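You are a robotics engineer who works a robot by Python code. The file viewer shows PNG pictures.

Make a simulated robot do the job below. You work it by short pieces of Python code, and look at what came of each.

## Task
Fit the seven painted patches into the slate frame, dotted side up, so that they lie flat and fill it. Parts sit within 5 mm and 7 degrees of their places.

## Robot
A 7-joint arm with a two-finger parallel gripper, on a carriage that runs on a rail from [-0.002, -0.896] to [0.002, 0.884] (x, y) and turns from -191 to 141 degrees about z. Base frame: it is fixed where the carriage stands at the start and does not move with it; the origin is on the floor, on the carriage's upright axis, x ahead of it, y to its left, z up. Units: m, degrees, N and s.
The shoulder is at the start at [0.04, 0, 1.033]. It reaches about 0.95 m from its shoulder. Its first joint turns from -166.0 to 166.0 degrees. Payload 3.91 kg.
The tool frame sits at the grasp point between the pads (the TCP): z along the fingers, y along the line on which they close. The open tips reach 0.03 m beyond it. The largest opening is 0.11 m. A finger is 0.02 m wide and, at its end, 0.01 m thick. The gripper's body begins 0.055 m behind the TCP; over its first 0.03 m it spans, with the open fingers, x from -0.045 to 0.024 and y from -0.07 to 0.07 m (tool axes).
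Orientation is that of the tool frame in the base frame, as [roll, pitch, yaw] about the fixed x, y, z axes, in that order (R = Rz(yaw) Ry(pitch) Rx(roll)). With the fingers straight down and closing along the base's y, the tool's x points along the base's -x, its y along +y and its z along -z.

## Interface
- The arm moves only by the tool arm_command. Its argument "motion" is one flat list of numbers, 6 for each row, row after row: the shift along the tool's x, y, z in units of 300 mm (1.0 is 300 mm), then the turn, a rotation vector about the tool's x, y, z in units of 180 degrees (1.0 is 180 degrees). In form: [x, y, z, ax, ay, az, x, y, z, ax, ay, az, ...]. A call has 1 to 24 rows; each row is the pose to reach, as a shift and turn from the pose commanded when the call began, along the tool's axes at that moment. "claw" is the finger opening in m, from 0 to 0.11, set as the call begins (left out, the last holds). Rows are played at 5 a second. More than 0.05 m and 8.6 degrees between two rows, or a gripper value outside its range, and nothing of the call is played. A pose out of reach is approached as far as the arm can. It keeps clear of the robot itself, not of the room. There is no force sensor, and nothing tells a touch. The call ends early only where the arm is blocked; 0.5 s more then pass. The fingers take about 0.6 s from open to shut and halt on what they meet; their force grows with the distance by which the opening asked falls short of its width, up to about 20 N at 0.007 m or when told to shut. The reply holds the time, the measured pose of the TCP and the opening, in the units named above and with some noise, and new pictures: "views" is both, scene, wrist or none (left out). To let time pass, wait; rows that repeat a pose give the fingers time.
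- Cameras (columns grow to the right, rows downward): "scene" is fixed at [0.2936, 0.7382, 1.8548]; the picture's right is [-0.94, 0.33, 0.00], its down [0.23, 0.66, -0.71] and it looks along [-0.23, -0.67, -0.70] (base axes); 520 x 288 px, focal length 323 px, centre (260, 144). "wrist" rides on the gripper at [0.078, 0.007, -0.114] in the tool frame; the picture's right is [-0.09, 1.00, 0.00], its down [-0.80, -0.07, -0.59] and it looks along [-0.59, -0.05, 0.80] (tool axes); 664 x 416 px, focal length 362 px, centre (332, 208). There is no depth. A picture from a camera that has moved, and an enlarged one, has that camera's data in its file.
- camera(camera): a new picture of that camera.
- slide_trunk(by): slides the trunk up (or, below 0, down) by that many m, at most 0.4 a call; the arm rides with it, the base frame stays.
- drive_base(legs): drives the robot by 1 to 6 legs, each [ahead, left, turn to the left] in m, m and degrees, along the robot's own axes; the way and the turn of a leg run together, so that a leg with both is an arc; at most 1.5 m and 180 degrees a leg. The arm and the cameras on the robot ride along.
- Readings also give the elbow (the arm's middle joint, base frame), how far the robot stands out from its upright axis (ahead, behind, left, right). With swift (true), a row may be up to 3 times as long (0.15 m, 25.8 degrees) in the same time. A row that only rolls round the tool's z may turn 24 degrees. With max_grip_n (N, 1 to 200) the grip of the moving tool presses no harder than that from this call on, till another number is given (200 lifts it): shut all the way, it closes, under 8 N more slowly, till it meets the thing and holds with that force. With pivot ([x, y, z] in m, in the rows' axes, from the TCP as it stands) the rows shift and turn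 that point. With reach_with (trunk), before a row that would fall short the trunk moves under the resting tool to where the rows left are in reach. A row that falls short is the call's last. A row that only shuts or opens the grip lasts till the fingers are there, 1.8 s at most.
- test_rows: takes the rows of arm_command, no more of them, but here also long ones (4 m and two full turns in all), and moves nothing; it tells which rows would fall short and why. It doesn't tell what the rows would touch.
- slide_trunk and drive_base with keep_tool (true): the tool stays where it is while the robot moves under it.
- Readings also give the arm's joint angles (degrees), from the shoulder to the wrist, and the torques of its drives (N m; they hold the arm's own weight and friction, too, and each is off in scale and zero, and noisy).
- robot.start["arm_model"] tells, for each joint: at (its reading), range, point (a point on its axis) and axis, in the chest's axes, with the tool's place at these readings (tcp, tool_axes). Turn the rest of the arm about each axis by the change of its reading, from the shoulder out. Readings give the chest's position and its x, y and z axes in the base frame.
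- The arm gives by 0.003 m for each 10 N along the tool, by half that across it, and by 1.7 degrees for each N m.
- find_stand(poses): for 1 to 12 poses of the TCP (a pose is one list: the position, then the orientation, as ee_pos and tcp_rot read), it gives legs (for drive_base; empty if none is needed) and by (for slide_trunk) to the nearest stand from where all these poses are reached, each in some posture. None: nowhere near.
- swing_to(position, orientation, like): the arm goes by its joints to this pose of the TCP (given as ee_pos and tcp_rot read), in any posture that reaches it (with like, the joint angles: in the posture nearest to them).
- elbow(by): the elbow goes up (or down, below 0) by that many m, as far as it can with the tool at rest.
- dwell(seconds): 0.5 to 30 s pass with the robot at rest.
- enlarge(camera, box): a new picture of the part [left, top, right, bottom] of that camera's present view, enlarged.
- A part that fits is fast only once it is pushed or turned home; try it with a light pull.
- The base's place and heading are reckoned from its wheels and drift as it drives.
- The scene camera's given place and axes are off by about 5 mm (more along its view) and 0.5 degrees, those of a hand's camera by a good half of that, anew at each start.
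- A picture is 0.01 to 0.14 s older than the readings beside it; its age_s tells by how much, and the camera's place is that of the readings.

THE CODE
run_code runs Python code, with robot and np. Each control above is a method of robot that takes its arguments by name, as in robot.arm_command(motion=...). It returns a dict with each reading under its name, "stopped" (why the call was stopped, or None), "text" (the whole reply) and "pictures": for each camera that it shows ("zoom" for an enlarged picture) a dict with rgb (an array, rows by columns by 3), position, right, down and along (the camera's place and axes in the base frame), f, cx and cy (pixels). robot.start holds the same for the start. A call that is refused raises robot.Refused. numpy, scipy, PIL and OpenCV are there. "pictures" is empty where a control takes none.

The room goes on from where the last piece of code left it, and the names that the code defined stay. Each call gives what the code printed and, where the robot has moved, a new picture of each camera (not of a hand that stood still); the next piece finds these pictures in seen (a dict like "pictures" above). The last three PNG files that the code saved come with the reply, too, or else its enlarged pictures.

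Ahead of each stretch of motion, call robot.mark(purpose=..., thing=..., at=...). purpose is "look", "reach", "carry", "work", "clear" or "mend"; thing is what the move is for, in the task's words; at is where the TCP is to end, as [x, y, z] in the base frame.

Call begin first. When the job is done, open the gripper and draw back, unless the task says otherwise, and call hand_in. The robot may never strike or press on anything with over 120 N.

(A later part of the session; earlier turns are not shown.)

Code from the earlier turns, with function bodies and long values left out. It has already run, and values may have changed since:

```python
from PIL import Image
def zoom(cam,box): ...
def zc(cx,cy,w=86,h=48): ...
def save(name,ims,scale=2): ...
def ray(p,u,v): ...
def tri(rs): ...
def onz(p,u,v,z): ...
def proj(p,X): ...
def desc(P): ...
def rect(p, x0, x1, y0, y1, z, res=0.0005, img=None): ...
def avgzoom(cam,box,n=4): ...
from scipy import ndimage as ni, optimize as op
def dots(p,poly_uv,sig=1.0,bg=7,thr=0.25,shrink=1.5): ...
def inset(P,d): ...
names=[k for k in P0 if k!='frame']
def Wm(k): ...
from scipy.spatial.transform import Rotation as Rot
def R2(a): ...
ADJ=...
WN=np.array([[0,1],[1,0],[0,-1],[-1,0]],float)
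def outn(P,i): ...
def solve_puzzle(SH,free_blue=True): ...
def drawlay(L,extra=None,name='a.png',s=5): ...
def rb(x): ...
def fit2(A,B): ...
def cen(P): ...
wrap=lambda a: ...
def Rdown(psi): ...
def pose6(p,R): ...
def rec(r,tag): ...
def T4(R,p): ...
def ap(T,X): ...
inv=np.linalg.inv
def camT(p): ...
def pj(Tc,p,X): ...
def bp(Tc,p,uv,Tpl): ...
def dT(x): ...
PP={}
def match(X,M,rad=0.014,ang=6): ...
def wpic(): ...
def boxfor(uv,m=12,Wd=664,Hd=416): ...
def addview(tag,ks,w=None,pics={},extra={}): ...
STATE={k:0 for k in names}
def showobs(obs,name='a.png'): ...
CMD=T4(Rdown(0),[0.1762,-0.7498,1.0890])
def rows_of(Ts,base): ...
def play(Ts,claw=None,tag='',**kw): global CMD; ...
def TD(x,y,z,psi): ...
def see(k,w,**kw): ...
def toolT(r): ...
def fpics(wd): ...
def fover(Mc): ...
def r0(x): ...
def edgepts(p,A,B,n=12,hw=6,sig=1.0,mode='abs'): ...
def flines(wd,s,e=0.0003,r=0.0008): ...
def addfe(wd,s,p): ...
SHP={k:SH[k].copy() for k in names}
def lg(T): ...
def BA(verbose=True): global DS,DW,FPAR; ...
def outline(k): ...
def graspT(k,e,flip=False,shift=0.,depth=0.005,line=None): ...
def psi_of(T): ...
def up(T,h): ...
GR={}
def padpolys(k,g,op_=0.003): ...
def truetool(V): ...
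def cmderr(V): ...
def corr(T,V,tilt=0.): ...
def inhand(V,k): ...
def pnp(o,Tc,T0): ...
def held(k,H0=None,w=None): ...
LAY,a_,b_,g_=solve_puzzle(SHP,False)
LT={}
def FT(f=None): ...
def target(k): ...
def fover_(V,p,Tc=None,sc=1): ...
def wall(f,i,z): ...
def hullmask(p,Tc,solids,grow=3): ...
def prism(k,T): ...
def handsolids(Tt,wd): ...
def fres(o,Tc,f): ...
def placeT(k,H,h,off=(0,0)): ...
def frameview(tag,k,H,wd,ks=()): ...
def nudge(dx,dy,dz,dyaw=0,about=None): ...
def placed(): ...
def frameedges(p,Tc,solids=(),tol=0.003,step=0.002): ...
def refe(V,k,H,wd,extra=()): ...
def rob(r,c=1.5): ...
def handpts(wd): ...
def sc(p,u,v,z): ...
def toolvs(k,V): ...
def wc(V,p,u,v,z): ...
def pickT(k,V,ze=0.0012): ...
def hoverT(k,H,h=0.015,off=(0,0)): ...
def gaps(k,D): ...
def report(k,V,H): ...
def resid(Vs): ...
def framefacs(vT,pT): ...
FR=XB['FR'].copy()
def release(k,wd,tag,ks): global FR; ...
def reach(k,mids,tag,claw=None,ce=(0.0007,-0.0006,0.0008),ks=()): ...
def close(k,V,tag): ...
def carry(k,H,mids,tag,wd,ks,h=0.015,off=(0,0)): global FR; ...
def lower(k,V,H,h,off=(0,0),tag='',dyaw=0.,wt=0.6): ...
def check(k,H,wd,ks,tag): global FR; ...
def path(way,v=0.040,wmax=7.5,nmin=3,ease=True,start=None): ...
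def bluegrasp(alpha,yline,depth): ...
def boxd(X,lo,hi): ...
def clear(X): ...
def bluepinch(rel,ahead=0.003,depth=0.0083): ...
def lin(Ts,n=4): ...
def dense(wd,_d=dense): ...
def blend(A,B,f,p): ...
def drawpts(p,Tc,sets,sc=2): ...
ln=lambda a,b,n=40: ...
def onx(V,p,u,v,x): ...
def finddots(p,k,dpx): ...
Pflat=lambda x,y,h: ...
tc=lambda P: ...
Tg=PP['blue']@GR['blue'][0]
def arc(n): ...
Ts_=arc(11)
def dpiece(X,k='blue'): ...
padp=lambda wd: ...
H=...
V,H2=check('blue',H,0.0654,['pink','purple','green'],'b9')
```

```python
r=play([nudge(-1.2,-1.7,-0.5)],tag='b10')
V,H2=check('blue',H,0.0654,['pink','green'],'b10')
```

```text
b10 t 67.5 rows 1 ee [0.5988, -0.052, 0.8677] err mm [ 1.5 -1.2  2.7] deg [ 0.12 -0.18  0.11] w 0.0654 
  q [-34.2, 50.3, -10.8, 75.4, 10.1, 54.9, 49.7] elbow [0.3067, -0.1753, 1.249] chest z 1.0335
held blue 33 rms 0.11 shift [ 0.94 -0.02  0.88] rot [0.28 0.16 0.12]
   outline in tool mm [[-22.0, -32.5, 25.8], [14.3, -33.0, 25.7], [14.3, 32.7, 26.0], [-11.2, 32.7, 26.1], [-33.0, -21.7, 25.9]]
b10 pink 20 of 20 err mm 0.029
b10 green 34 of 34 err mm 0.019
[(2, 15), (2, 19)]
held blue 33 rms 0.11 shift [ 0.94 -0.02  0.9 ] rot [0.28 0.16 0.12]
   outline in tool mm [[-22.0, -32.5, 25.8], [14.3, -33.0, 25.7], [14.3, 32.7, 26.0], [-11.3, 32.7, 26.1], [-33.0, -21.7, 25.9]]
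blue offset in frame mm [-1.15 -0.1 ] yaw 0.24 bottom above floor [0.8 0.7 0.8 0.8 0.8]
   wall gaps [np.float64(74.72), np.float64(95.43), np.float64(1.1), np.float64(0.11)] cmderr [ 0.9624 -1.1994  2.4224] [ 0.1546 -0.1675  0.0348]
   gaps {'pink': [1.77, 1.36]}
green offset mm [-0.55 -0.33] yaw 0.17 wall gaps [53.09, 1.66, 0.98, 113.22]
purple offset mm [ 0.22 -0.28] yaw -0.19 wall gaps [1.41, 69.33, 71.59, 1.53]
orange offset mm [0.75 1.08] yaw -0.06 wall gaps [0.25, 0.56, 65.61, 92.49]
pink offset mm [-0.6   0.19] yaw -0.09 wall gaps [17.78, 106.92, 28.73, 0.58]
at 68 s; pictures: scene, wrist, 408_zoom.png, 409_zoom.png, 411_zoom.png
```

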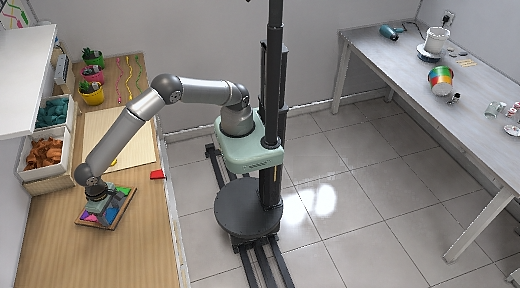

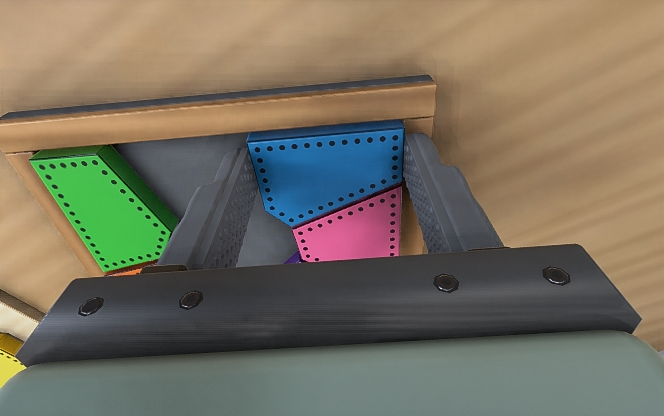

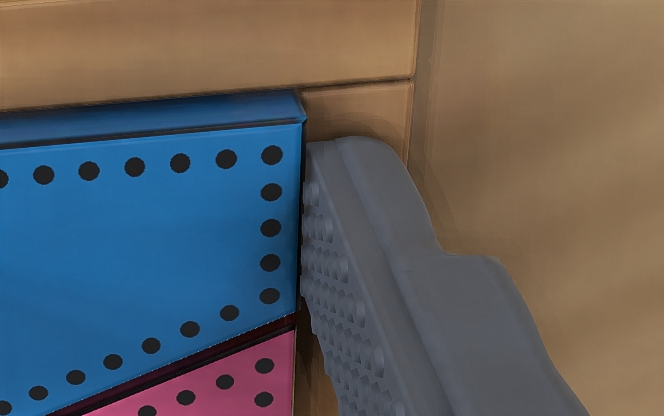

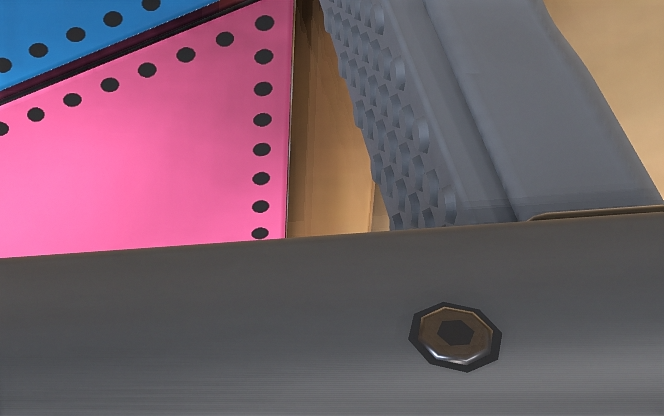

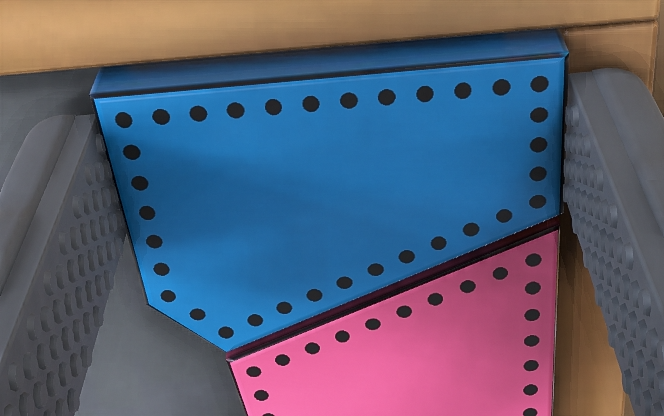

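```python
V=release('blue',0.074,'b11',['pink','green'])
P=outline('red');n=outn(P,2)-outn(P,0);n/=np.linalg.norm(n);t=np.array([-n[1],n[0]])
print('v1 along t',P[1]@t,'v0',P[0]@t)
sg=np.sign(P[1]@t-P[0]@t);c=P[1]@t-sg*0.003
def hit(i): a,b=P[i],P[(i+1)%4];return a+(b-a)*(c-a@t)/((b-a)@t)
h0,h2=hit(0),hit(2);y=np.r_[n,0];z=np.array([0,0,-1.])
GR['red']=(T4(np.c_[np.cross(y,z),y,z],[*((h0+h2)/2-sg*t*0.01),0.025]),np.linalg.norm(h0-h2))
To=PP['red']@GR['red'][0];print(To[:3,3],psi_of(To),GR['red'][1],psi_of(target('red')@GR['red'][0]))
NOW={k:(ap(inv(FT())@PP[k],np.c_[SHP[k],np.zeros(len(SHP[k]))])[:,:2] if STATE[k]>0 else LAY[k]) for k in names}
LC={k:LT[k][:2,3] for k in names}
drawlay({k:inset(v,-0.0004) for k,v in NOW.items()},padpolys('red',GR['red'],0.004))
```

```text
b11 t 68.1 rows 1 ee [0.5987, -0.0528, 0.867] err mm [ 1.4 -2.   2. ] deg [ 0.04 -0.13  0.11] w 0.0742 
  q [-34.3, 50.3, -10.8, 75.5, 10.1, 54.7, 49.7] elbow [0.3058, -0.174, 1.2469] chest z 1.0334
b11 blue 33 of 33 err mm 0.025
b11 pink 19 of 19 err mm 0.026
b11 green 29 of 29 err mm 0.02
[(2, 16), (2, 20)]
green offset mm [-0.54 -0.34] yaw 0.17 wall gaps [53.1, 1.66, 0.98, 113.23]
purple offset mm [ 0.21 -0.28] yaw -0.19 wall gaps [1.41, 69.33, 71.6, 1.53]
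orange offset mm [0.75 1.08] yaw -0.06 wall gaps [0.25, 0.56, 65.61, 92.5]
pink offset mm [-0.6   0.19] yaw -0.09 wall gaps [17.78, 106.93, 28.73, 0.58]
blue offset mm [-1.15 -0.16] yaw 0.19 wall gaps [74.82, 95.44, 1.08, 0.14]
free fit: tilt deg [-0.01 -0.01] z mm 0.0 rms 0.11
b11 blue rms 0.11 mean [-0.  0.]
b11 pink rms 0.1 mean [ 0.   -0.01]
b11 green rms 0.08 mean [-0. -0.]
   wall 2 [ 0.9  0.2 -0.   0.   0.1 -0.   0.1 -0.2 -0.1 -0.  -0.  -0.  -0.  -0.2 -0.1 -0. ]
   wall 2 [-0.  -0.  -0.1 -0.  -0.  -0.  -0.  -0.  -0.2 -0.2 -0.2 -0.  -0.2 -0.2 -0.1 -0.3 -0.2 -0.2 -0.3 -0.4]
v1 along t 0.019496909063146228 v0 -0.025718398049410795
[ 0.4148 -0.2087  0.8559] -6.834579603097367 0.04417826530574508 66.91046999502626
at 68 s; pictures: scene, wrist, a.png
```

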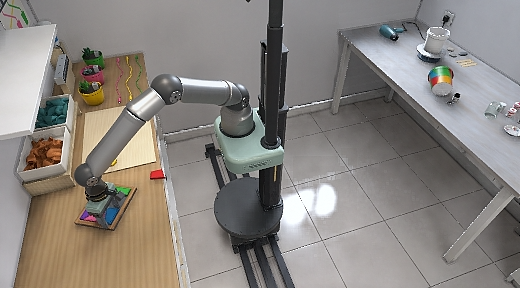

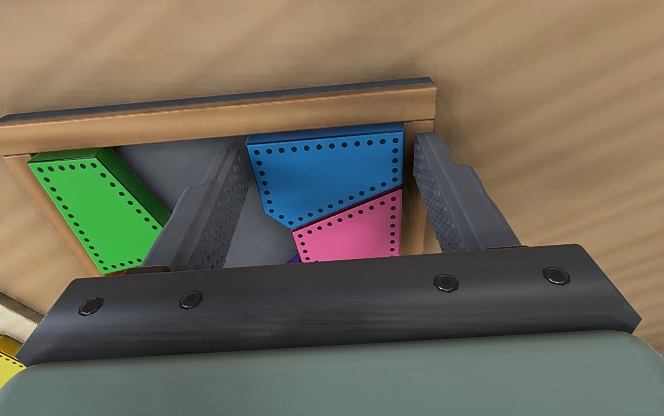

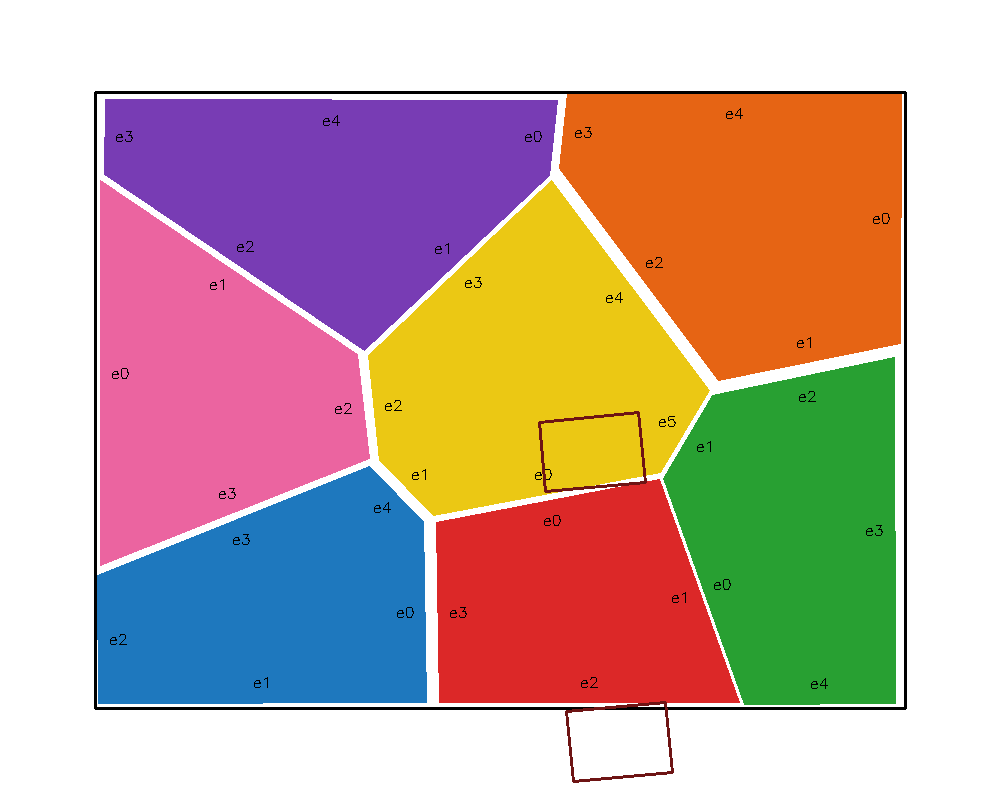

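```python
V=reach('red',[TD(0.565,-0.085,0.905,-24),TD(0.44,-0.19,0.90,-9)],'r1',ce=(0.0007,-0.0006,0.0008))
if V: resid([V]);H=close('red',V,'r2')
```

```text
r1 t 70.5 rows 9 ee [0.4144, -0.2087, 0.8569] err mm [ 0.3 -0.6  1.8] deg [-0.01 -0.1  -0.27] w 0.0742 
  q [-25.8, 25.2, -6.3, 126.8, 5.8, 28.1, 22.0] elbow [0.2178, -0.2631, 1.3607] chest z 1.0335
r1 red 30 of 31 err mm 0.028
tool vs planned grasp [ 1.94  0.6  -0.04] [-0.22 -0.01  0.38] cmderr [-1.2   0.18  0.83]
r1 red rms 0.1 mean [0. 0.]
r2 t 72.5 rows 1 ee [0.4143, -0.2087, 0.8569] err mm [ 0.2 -0.6  1.8] deg [-0.01 -0.1  -0.27] w 0.0443 
  q [-25.8, 25.2, -6.3, 126.8, 5.8, 28.1, 22.0] elbow [0.2178, -0.2631, 1.3607] chest z 1.0334
held red 30 rms 0.1 shift [-2.29 -0.    0.07] rot [ 0.21 -0.02  0.19]
   outline in tool mm [[-34.4, -18.3, 25.0], [10.8, -22.5, 25.0], [22.1, 23.5, 25.2], [-37.4, 17.6, 25.1]]
at 73 s; pictures: scene, wrist, 427_zoom.png, 430_zoom.png
```

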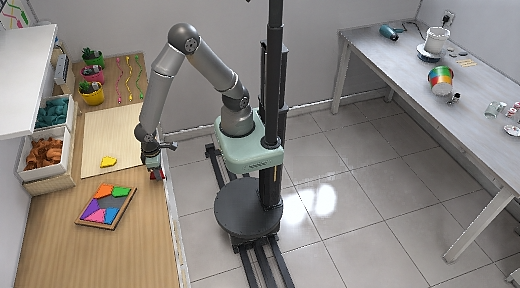

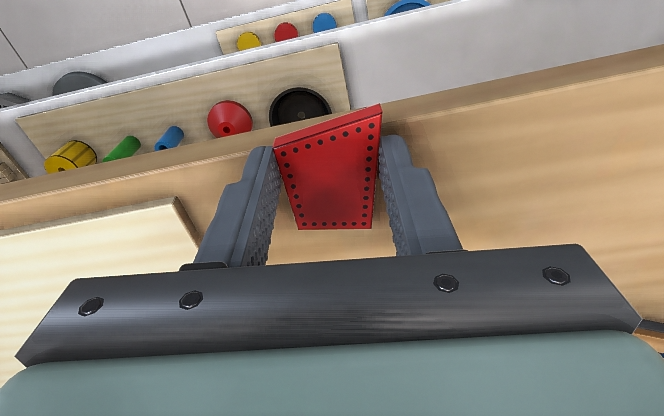

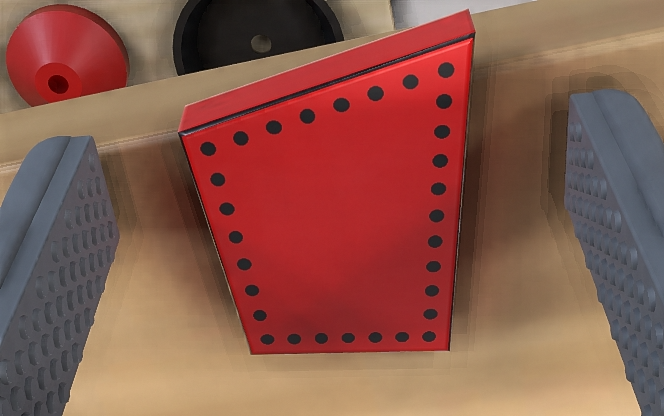

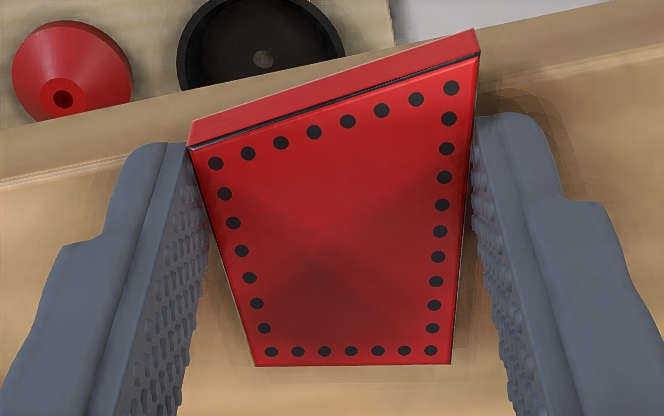

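```python
def bestoff(k):
    def gs(x):
        D=T4(np.eye(3),[x[0]/1000,x[1]/1000,0])@LT[k]@T4(Rot.from_euler('z',x[2],degrees=True),[0,0,0])
        g=[]
        P=ap(D,np.c_[outline(k),np.zeros(len(SHP[k]))])[:,:2]
        for a,i,b,j in ADJ:
            if b==k: a,i,b,j=b,j,a,i
            if a==k and STATE[b]>0:
                Q=ap(inv(FT())@PP[b],np.c_[outline(b),np.zeros(len(SHP[b]))])[:,:2];n=outn(Q,j);g+=[(P[m%len(P)]-Q[j])@n*1000 for m in(i,i+1)]
        g+=[(FR[4 if i%2==0 else 3]-(P@WN[i]).max())*1000 for i in range(4)]
        return np.array(g)
    s=op.minimize(lambda x:np.log(np.exp(-6*gs(x)).sum())+0.5*(x[0]**2+x[1]**2)*0.3,np.zeros(3),method='Nelder-Mead',options=dict(initial_simplex=np.r_[np.zeros((1,3)),np.eye(3)*.5]))
    print('best',s.x.round(2),'gaps',gs(s.x).round(2));return s.x
xo=bestoff('red')
CE=np.array([0.0007,-0.0002,0.0013])
V,H=carry('red',H,lambda Tp:[TD(0.44,-0.192,0.902,6),TD(Tp[0,3]-0.025,Tp[1,3]-0.015,0.908,psi_of(Tp)-10)],'r3',0.0443,['green','blue','pink','purple','orange'],off=xo[:2]/1000)
Image.fromarray(fover_(V,V['w'],sc=2)).save('a.png')
```

```text
best [-0.98  0.36 -0.05] gaps [ 1.54  1.71  1.6   1.69 77.08 33.94  1.66 66.97]
r3 t 75.5 rows 13 ee [0.5702, -0.1169, 0.8801] err mm [-0.4 -0.   0.7] deg [ 0.4   0.14 -0.2 ] w 0.0443 
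  q [-17.2, 42.0, 8.9, 89.0, -7.2, 49.6, -38.5] elbow [0.3089, -0.2566, 1.2912] chest z 1.0332
held red 30 rms 0.09 shift [-2.29  0.01  0.09] rot [ 0.23 -0.01  0.19]
   outline in tool mm [[-34.4, -18.3, 25.0], [10.8, -22.5, 25.0], [22.2, 23.5, 25.2], [-37.4, 17.6, 25.2]]
r3 green 34 of 34 err mm 0.02
r3 blue 10 of 10 err mm 0.029
r3 purple 21 of 21 err mm 0.021
r3 orange 36 of 36 err mm 0.021
[(2, 2), (2, 2)]
held red 30 rms 0.09 shift [-2.27  0.02  0.05] rot [ 0.24 -0.01  0.2 ]
   outline in tool mm [[-34.4, -18.3, 25.0], [10.8, -22.4, 25.0], [22.2, 23.5, 25.2], [-37.4, 17.6, 25.1]]
red offset in frame mm [-0.94 -0.91] yaw -0.23 bottom above floor [14.5 14.3 14.3 14.6]
   wall gaps [np.float64(78.45), np.float64(34.02), np.float64(0.3), np.float64(67.02)] cmderr [-0.4407  0.274   0.6483] [ 0.3426  0.0544 -0.2306]
   gaps {'green': [1.9, 2.21], 'blue': [1.55, 1.75]}
green offset mm [-0.55 -0.34] yaw 0.16 wall gaps [53.1, 1.68, 0.97, 113.23]
purple offset mm [ 0.21 -0.29] yaw -0.19 wall gaps [1.42, 69.35, 71.59, 1.53]
orange offset mm [0.75 1.08] yaw -0.05 wall gaps [0.26, 0.56, 65.61, 92.5]
pink offset mm [-0.61  0.19] yaw -0.09 wall gaps [17.78, 106.95, 28.73, 0.58]
blue offset mm [-1.16 -0.16] yaw 0.19 wall gaps [74.82, 95.47, 1.08, 0.13]
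r3 green rms 0.1 mean [0.01 0.01]
r3 blue rms 0.11 mean [ 0.01 -0.02]
r3 purple rms 0.07 mean [-0.01  0.02]
r3 orange rms 0.08 mean [-0.01 -0.02]
   wall 2 [ 0.3 -0.1]
   wall 2 [ 0.3 -0. ]
at 76 s; pictures: scene, wrist, a.png
```

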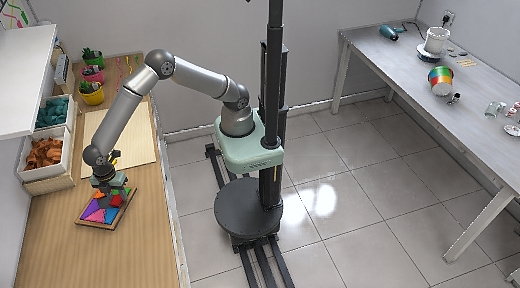

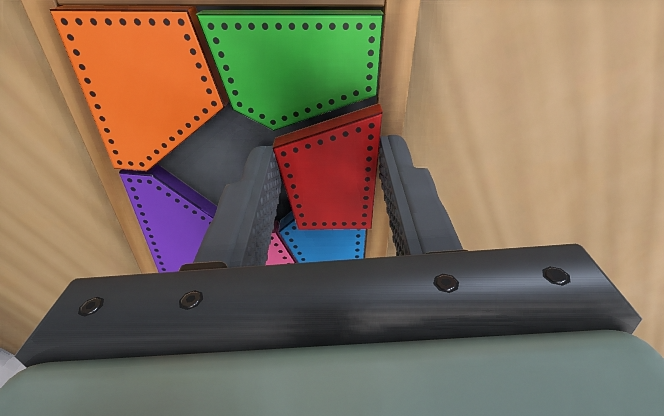

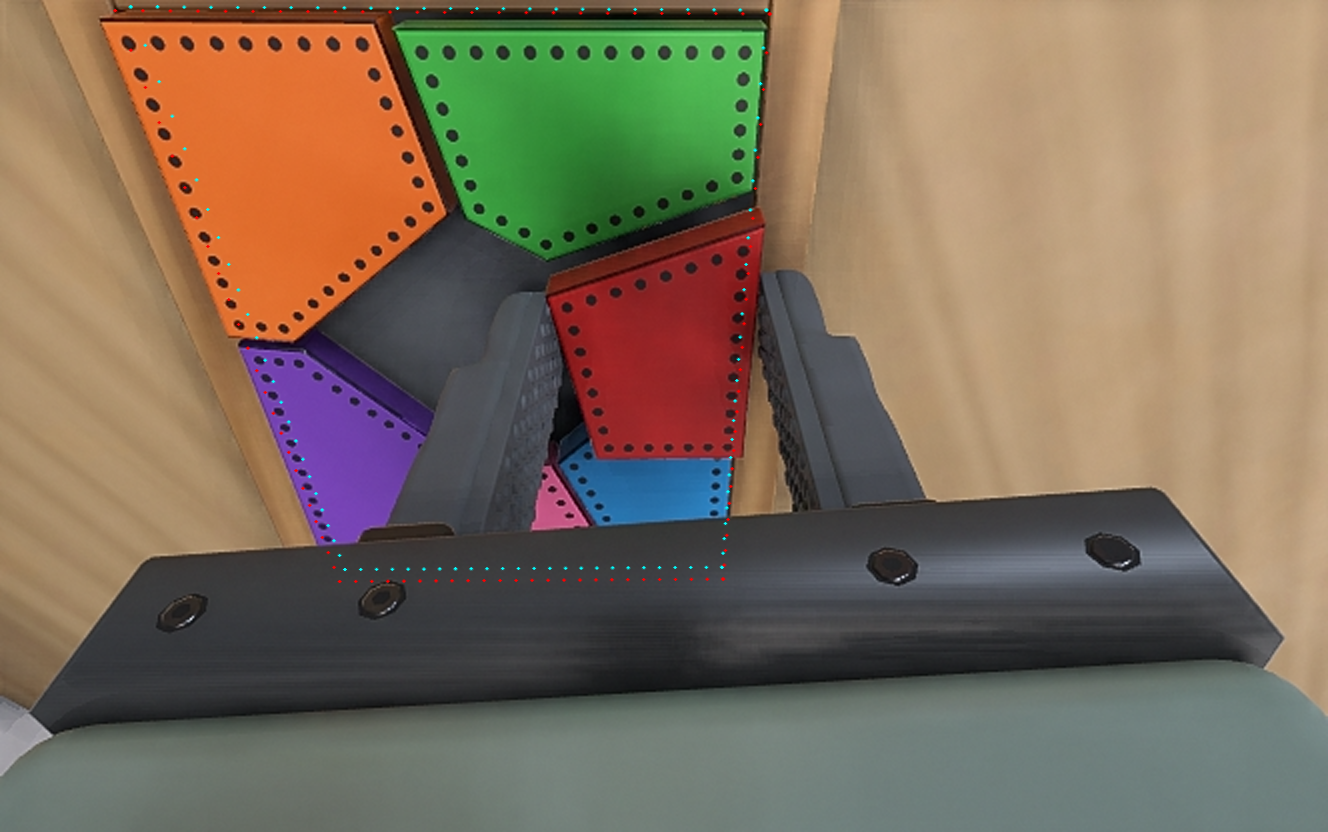

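```python
r=lower('red',V,H,0.0005,(-0.001,-0.0002),'r4',wt=0.6)
V,H2=check('red',H,0.0443,['green','blue','pink','purple','orange'],'r4')
```

```text
step [  0.14  -0.05 -14.02]
r4 t 76.7 rows 4 ee [0.5734, -0.1176, 0.8673] err mm [ 2.7 -0.7  1.9] deg [ 0.19  0.21 -0.35] w 0.0443 
  q [-17.5, 43.5, 8.5, 88.7, -7.7, 48.7, -38.1] elbow [0.3107, -0.2574, 1.2821] chest z 1.0332
held red 30 rms 0.08 shift [-2.2   0.02  0.03] rot [ 0.24 -0.17  0.2 ]
   outline in tool mm [[-34.4, -18.3, 24.9], [10.8, -22.5, 25.0], [22.2, 23.5, 25.2], [-37.4, 17.6, 25.0]]
r4 green 34 of 34 err mm 0.02
r4 blue 12 of 12 err mm 0.022
r4 purple 18 of 18 err mm 0.023
r4 orange 36 of 36 err mm 0.021
[(1, 19), (1, 6)]
held red 30 rms 0.09 shift [-2.21  0.02  0.05] rot [ 0.25 -0.17  0.19]
   outline in tool mm [[-34.4, -18.3, 24.9], [10.8, -22.5, 25.0], [22.2, 23.5, 25.2], [-37.4, 17.6, 25.0]]
red offset in frame mm [-1.1   0.06] yaw -0.26 bottom above floor [0.7 0.8 0.9 0.8]
   wall gaps [np.float64(77.46), np.float64(34.11), np.float64(1.27), np.float64(66.91)] cmderr [0.3839 0.1939 1.0587] [ 0.0427  0.2251 -0.4087]
   gaps {'green': [1.67, 2.0], 'blue': [1.45, 1.67]}
green offset mm [-0.54 -0.34] yaw 0.16 wall gaps [53.09, 1.65, 0.98, 113.23]
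purple offset mm [ 0.22 -0.28] yaw -0.19 wall gaps [1.42, 69.32, 71.59, 1.53]
orange offset mm [0.76 1.09] yaw -0.05 wall gaps [0.25, 0.53, 65.61, 92.49]
pink offset mm [-0.6   0.19] yaw -0.09 wall gaps [17.78, 106.92, 28.73, 0.57]
blue offset mm [-1.15 -0.16] yaw 0.19 wall gaps [74.81, 95.44, 1.08, 0.13]
at 77 s; pictures: scene, wrist, 467_zoom.png, 468_zoom.png, 470_zoom.png
```

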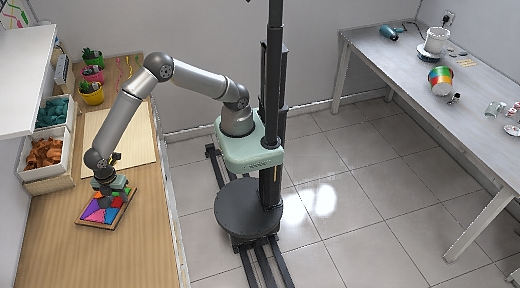

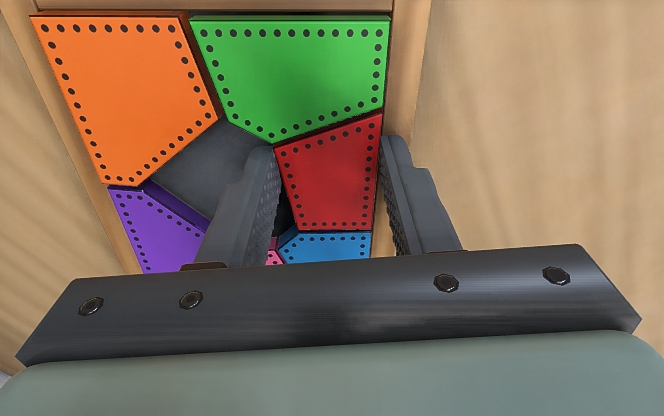

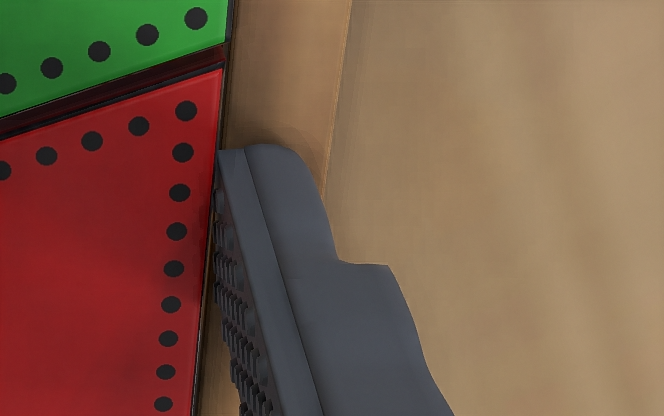

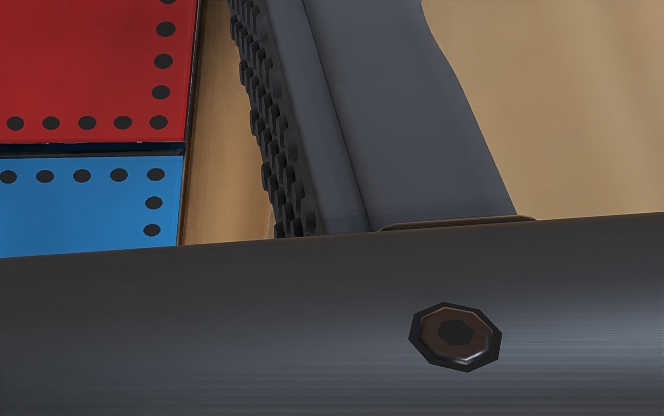

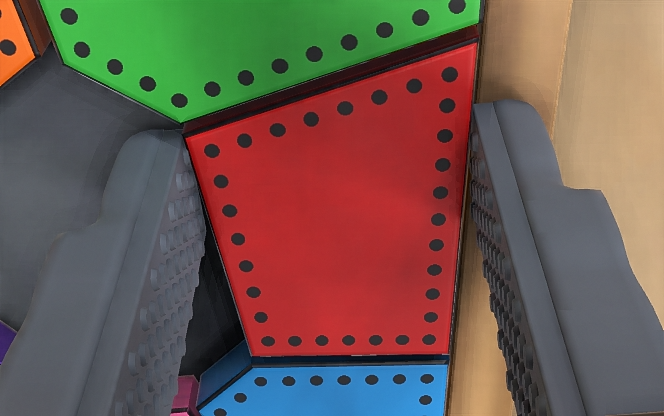

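```python
V=release('red',0.072,'r5',['green','blue','purple','orange'])
GR['yellow']=graspT('yellow',4,flip=True,depth=0.0042);To=PP['yellow']@GR['yellow'][0]
if abs(wrap(psi_of(To)-79))>20: GR['yellow']=graspT('yellow',4,flip=False,depth=0.0042);To=PP['yellow']@GR['yellow'][0]
print(To[:3,3],psi_of(To),GR['yellow'][1],psi_of(target('yellow')@GR['yellow'][0]));print((ap(inv(GR['yellow'][0]),np.c_[outline('yellow'),np.zeros(6)])*1000).round(1))
xo=bestoff('yellow')
```

```text
r5 t 77.2 rows 1 ee [0.5734, -0.1176, 0.8673] err mm [ 2.7 -0.7  1.9] deg [ 0.19  0.21 -0.35] w 0.0718 
  q [-17.5, 43.5, 8.5, 88.8, -7.7, 48.7, -38.1] elbow [0.3107, -0.2574, 1.2821] chest z 1.0332
r5 red 30 of 30 err mm 0.023
r5 green 34 of 34 err mm 0.021
r5 blue 12 of 12 err mm 0.022
r5 purple 13 of 13 err mm 0.022
r5 orange 36 of 36 err mm 0.022
[(1, 19), (1, 5)]
green offset mm [-0.54 -0.34] yaw 0.16 wall gaps [53.09, 1.65, 0.98, 113.23]
purple offset mm [ 0.22 -0.28] yaw -0.19 wall gaps [1.42, 69.32, 71.59, 1.53]
orange offset mm [0.76 1.09] yaw -0.05 wall gaps [0.25, 0.53, 65.61, 92.48]
pink offset mm [-0.6   0.19] yaw -0.09 wall gaps [17.78, 106.92, 28.73, 0.57]
red offset mm [-1.    0.05] yaw -0.25 wall gaps [77.46, 34.02, 1.3, 66.99]
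blue offset mm [-1.15 -0.16] yaw 0.19 wall gaps [74.8, 95.44, 1.08, 0.13]
free fit: tilt deg [-0.03  0.03] z mm -0.04 rms 0.09
r5 red rms 0.09 mean [0. 0.]
r5 green rms 0.1 mean [0.01 0.  ]
r5 blue rms 0.1 mean [ 0.   -0.01]
r5 purple rms 0.08 mean [-0.02  0.01]
r5 orange rms 0.08 mean [-0. -0.]
   wall 1 [ 0.2  0.1  0.1  0.1 -0.1  0.1  0.3  0.1 -0.2 -0.3 -0.2 -0.2  0.2  0.3 -0.2 -0.  -0.3 -0.3 -0.1]
   wall 1 [ 0.1  0.  -0.  -0.1  0.1]
[ 0.6067 -0.3333  0.8646] 79.10456028752657 0.06102858607144032 8.286802244274043
[[ 35.5 -12.9  25.8]
 [ 15.4  28.4  25.8]
 [  0.   30.5  25.8]
 [-18.1  19.8  25.8]
 [-24.1 -30.5  25.8]
 [ 28.3 -30.5  25.8]]
best [ 0.05  0.07 -0.26] gaps [ 1.21  1.28  2.36  2.39  2.01  2.12  1.1   1.05  2.58  2.73  1.07  1.22 17.69 38.99 38.8  54.28]
at 77 s; pictures: scene, wrist, 483_zoom.png, 484_zoom.png, 485_zoom.png
```

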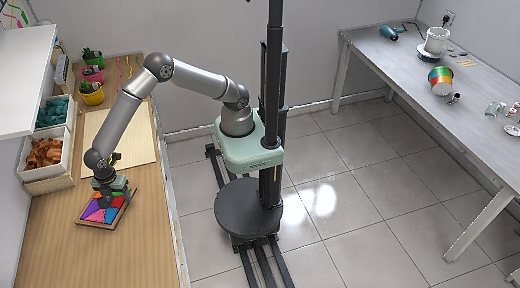

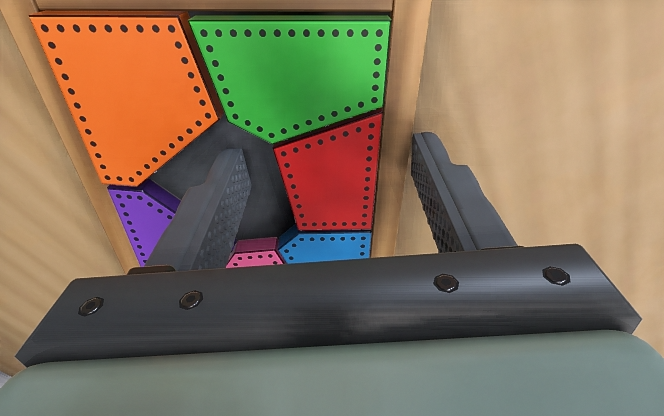

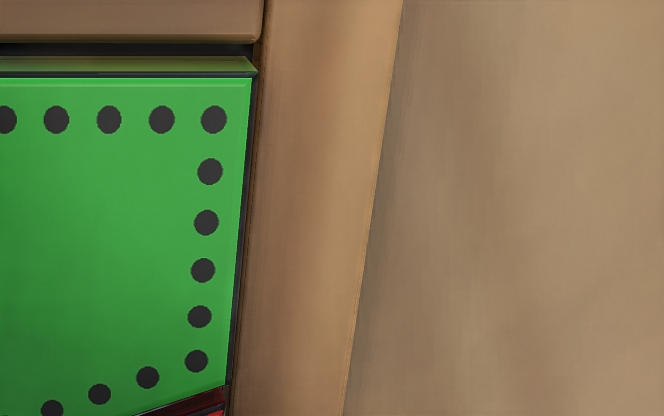

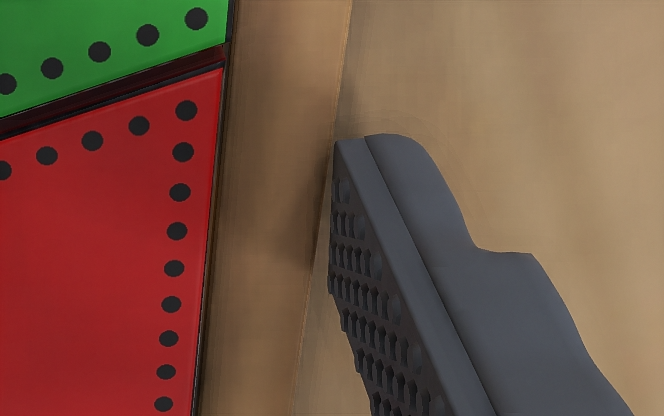

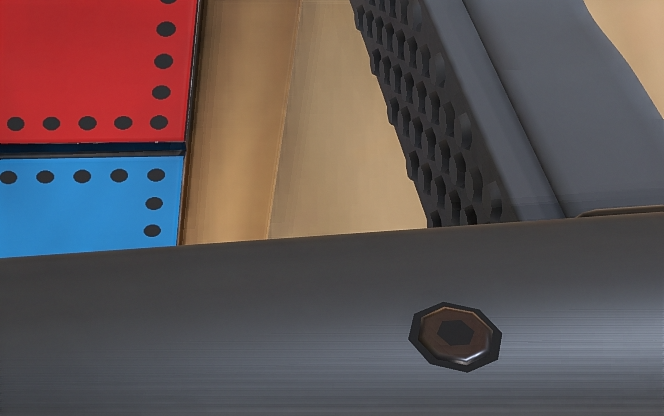

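```python
V=reach('yellow',[TD(0.578,-0.16,0.908,70),TD(0.603,-0.30,0.908,78)],'y1',claw=0.075,ce=(0.0005,-0.0007,0.001))
if V: resid([V]);H=close('yellow',V,'y2')
```

```text
y1 t 79.4 rows 9 ee [0.6077, -0.3337, 0.8647] err mm [ 1.5 -1.1  1.1] deg [ 0.2  -0.04 -0.2 ] w 0.0751 
  q [6.4, 42.1, 10.9, 92.1, -9.8, 46.5, -70.5] elbow [0.3229, -0.371, 1.2897] chest z 1.0332
y1 yellow 34 of 34 err mm 0.023
tool vs planned grasp [0.64 0.21 0.09] [ 0.04 -0.15  0.31] cmderr [ 0.15 -1.29  0.92]
y1 yellow rms 0.09 mean [-0. -0.]
y2 t 80.6 rows 1 ee [0.6077, -0.3337, 0.8647] err mm [ 1.5 -1.1  1.1] deg [ 0.2  -0.04 -0.2 ] w 0.0606 
  q [6.3, 42.1, 10.8, 92.1, -9.8, 46.5, -70.4] elbow [0.3229, -0.371, 1.2897] chest z 1.0332
held yellow 34 rms 0.09 shift [-0.61  0.01 -0.15] rot [-0.1   0.13 -0.31]
   outline in tool mm [[34.9, -13.0, 25.6], [15.0, 28.4, 25.6], [-0.4, 30.6, 25.6], [-18.5, 19.9, 25.7], [-24.8, -30.3, 25.8], [27.6, -30.6, 25.6]]
at 81 s; pictures: scene, wrist, 490_zoom.png, 493_zoom.png
```

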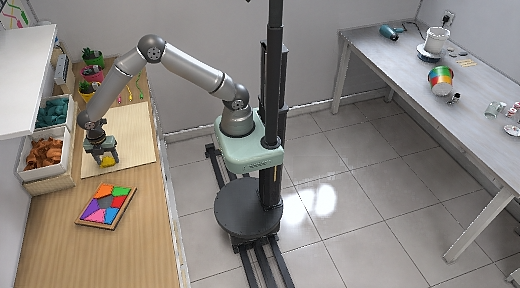

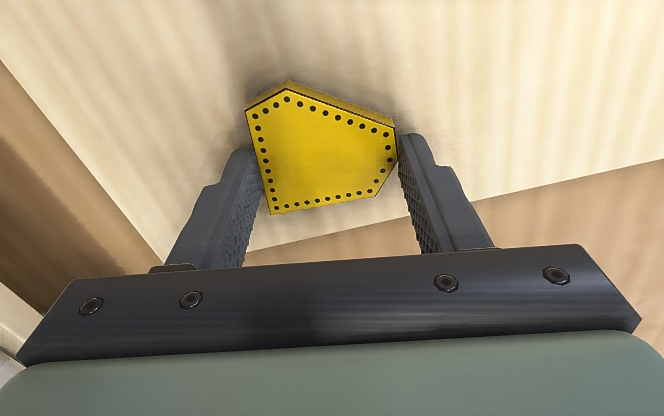

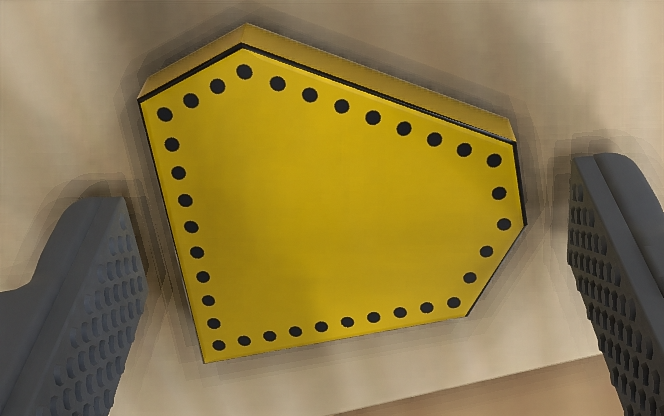

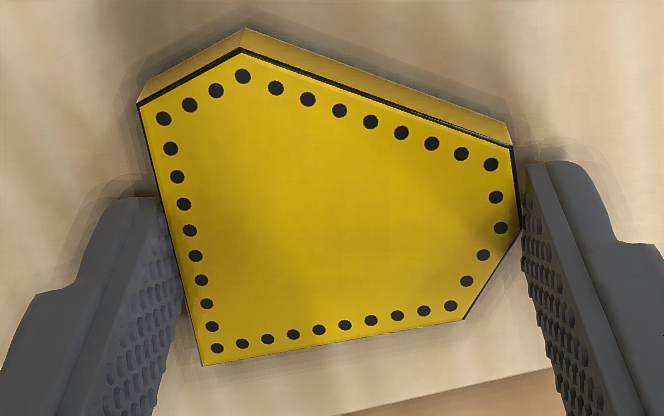

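```python
CE=np.array([0.0005,0.0001,0.001])
V,H=carry('yellow',H,lambda Tp:[TD(0.608,-0.305,0.908,68),TD(Tp[0,3]-0.001,Tp[1,3]-0.025,0.912,psi_of(Tp)+9)],'y3',0.0606,['green','blue','pink','purple','orange','red'],h=0.0145,off=xo[:2]/1000)
```

```text
y3 t 83.5 rows 12 ee [0.6224, -0.1198, 0.8805] err mm [ 2.1 -0.3  0.8] deg [-0.19 -0.1   0.12] w 0.0602 
  q [-23.8, 47.8, -3.8, 77.1, 3.2, 55.0, 11.3] elbow [0.3231, -0.2239, 1.2618] chest z 1.0332
held yellow 34 rms 0.09 shift [-0.61  0.06 -0.16] rot [-0.1   0.14 -0.3 ]
   outline in tool mm [[34.9, -13.0, 25.6], [15.0, 28.4, 25.6], [-0.4, 30.6, 25.6], [-18.5, 20.0, 25.7], [-24.8, -30.3, 25.8], [27.6, -30.6, 25.6]]
y3 green 18 of 18 err mm 0.019
y3 blue 30 of 30 err mm 0.022
y3 pink 17 of 17 err mm 0.028
y3 purple 19 of 19 err mm 0.022
y3 orange 23 of 23 err mm 0.021
y3 red 22 of 22 err mm 0.025
[(2, 16), (2, 11)]
held yellow 34 rms 0.09 shift [-0.6   0.07 -0.15] rot [-0.11  0.14 -0.31]
   outline in tool mm [[34.9, -13.0, 25.6], [15.0, 28.5, 25.6], [-0.4, 30.6, 25.6], [-18.5, 20.0, 25.7], [-24.8, -30.3, 25.8], [27.6, -30.6, 25.6]]
yellow offset in frame mm [-0.53 -0.29] yaw 0.02 bottom above floor [14.1 14.2 14.2 14.2 14.2 14.2]
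   wall gaps [np.float64(18.01), np.float64(39.55), np.float64(38.34), np.float64(53.67)] cmderr [0.4154 0.7308 0.7343] [-0.0143 -0.0911  0.022 ]
   gaps {'red': [1.09, 0.92], 'blue': [1.73, 1.69], 'pink': [1.46, 1.47], 'purple': [1.06, 0.75], 'orange': [3.4, 3.28], 'green': [1.48, 1.53]}
green offset mm [-0.54 -0.34] yaw 0.16 wall gaps [53.09, 1.65, 0.96, 113.22]
purple offset mm [ 0.22 -0.29] yaw -0.19 wall gaps [1.41, 69.31, 71.58, 1.53]
orange offset mm [0.76 1.08] yaw -0.05 wall gaps [0.24, 0.52, 65.6, 92.48]
pink offset mm [-0.6   0.18] yaw -0.09 wall gaps [17.78, 106.92, 28.71, 0.57]
red offset mm [-1.02  0.05] yaw -0.25 wall gaps [77.46, 34.02, 1.28, 66.97]
blue offset mm [-1.16 -0.16] yaw 0.18 wall gaps [74.8, 95.45, 1.08, 0.12]
y3 green rms 0.12 mean [0.02 0.01]
y3 blue rms 0.09 mean [ 0.01 -0.01]
y3 pink rms 0.12 mean [-0.06  0.03]
y3 purple rms 0.09 mean [ 0.02 -0.01]
y3 orange rms 0.08 mean [-0.    0.02]
y3 red rms 0.13 mean [-0.02 -0.01]
   wall 2 [ 0.9  0.8  0.9  0.7  0.8  0.7  0.6  0.4  0.2 -0.4 -0.4  0.7  1.3  1.2  4.   4. ]
   wall 2 [-0.6 -0.7 -0.5 -0.5 -0.4 -0.5 -0.4 -0.5 -0.7 -0.4  0.4]
at 83 s; pictures: scene, wrist, 514_zoom.png, 515_zoom.png, 517_zoom.png
```

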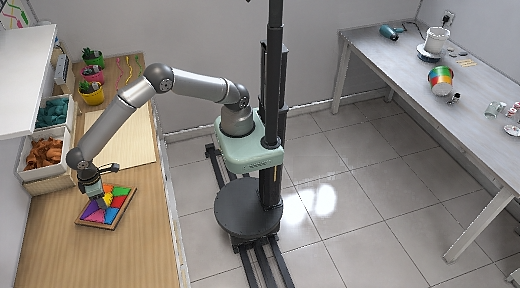

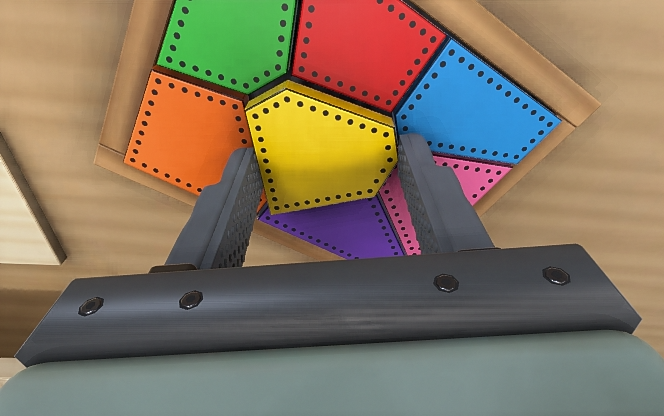

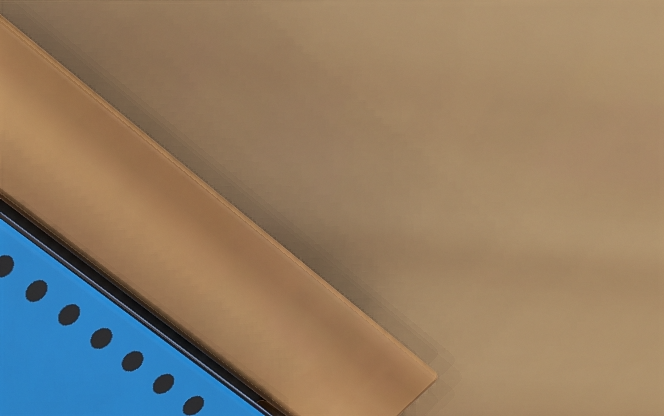

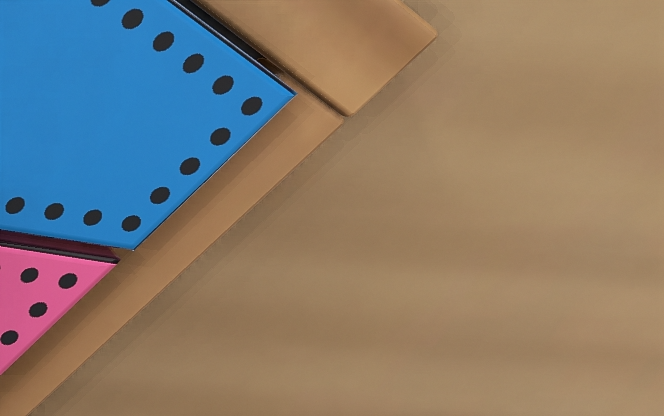

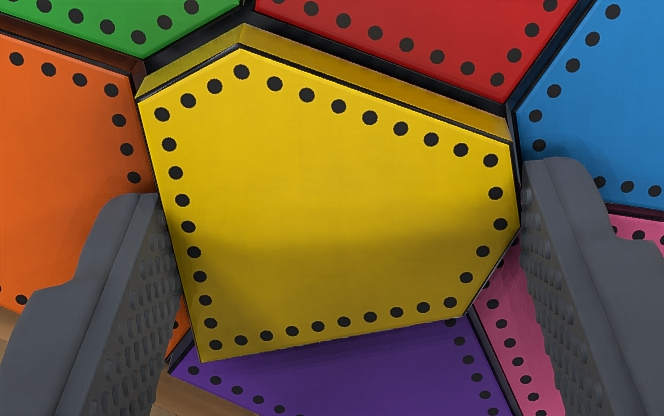

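```python
r=lower('yellow',V,H,0.0051,(0.0001,0.0),'y4',dyaw=-0.15,wt=0.65)
V,H2=check('yellow',H,0.0606,['green','blue','pink','purple','orange','red'],'y4');resid([V])
```

```text
step [-0.17 -0.45 -9.18]
y4 t 84.5 rows 4 ee [0.6212, -0.1211, 0.8725] err mm [ 1.1 -1.2  1.9] deg [ 0.02 -0.22 -0.21] w 0.0602 
  q [-23.7, 48.4, -3.8, 77.5, 3.4, 54.0, 11.5] elbow [0.3236, -0.2253, 1.2591] chest z 1.0333
held yellow 34 rms 0.09 shift [-0.6   0.07 -0.15] rot [-0.11  0.14 -0.31]
   outline in tool mm [[34.9, -13.0, 25.6], [15.0, 28.5, 25.6], [-0.4, 30.6, 25.6], [-18.5, 20.0, 25.7], [-24.8, -30.3, 25.8], [27.6, -30.6, 25.6]]
y4 green 18 of 18 err mm 0.018
y4 blue 30 of 30 err mm 0.023
y4 pink 18 of 18 err mm 0.031
y4 purple 18 of 18 err mm 0.027
y4 orange 22 of 22 err mm 0.022
y4 red 22 of 22 err mm 0.025
[(2, 17), (2, 13), (2, 5)]
held yellow 34 rms 0.09 shift [-0.61  0.06 -0.13] rot [-0.11  0.14 -0.32]
   outline in tool mm [[34.9, -13.0, 25.6], [15.0, 28.5, 25.6], [-0.4, 30.6, 25.6], [-18.5, 20.0, 25.7], [-24.8, -30.3, 25.8], [27.6, -30.6, 25.7]]
yellow offset in frame mm [ 0.63 -0.04] yaw -0.47 bottom above floor [5.7 5.8 5.8 5.8 5.8 5.7]
   wall gaps [np.float64(17.8), np.float64(38.42), np.float64(38.74), np.float64(54.85)] cmderr [ 0.2682 -0.0248  1.5433] [ 0.0705 -0.1273 -0.3044]
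   gaps {'red': [0.93, 1.15], 'blue': [2.67, 2.76], 'pink': [2.52, 2.7], 'purple': [1.49, 1.61], 'orange': [2.08, 2.41], 'green': [0.48, 0.7]}
green offset mm [-0.55 -0.35] yaw 0.15 wall gaps [53.09, 1.65, 0.95, 113.21]
purple offset mm [ 0.23 -0.29] yaw -0.2 wall gaps [1.4, 69.3, 71.57, 1.53]
orange offset mm [0.76 1.08] yaw -0.06 wall gaps [0.24, 0.51, 65.58, 92.48]
pink offset mm [-0.59  0.17] yaw -0.1 wall gaps [17.79, 106.91, 28.7, 0.56]
red offset mm [-1.03  0.05] yaw -0.26 wall gaps [77.45, 34.03, 1.26, 66.95]
blue offset mm [-1.15 -0.16] yaw 0.18 wall gaps [74.79, 95.44, 1.08, 0.12]
y4 green rms 0.11 mean [ 0. -0.]
y4 blue rms 0.11 mean [0.02 0.05]
y4 pink rms 0.14 mean [-0.02  0.06]
y4 purple rms 0.14 mean [ 0.01 -0.05]
y4 orange rms 0.09 mean [0.   0.03]
y4 red rms 0.14 mean [-0.04 -0.06]
   wall 2 [ 0.6  0.8  0.5  0.6  0.5  0.5  0.6  0.7  0.4 -0.2 -0.6 -0.9  0.8  1.1  4.2  4.   4.7]
   wall 2 [ 4.5  4.6  3.3  4.5 -1.1 -0.8 -0.5 -0.8 -0.9 -0.7 -0.9 -0.6 -0.7]
   wall 2 [-0.7 -0.9 -0.8 -1.   1.7]
at 85 s; pictures: scene, wrist, 538_zoom.png, 539_zoom.png, 541_zoom.png
```

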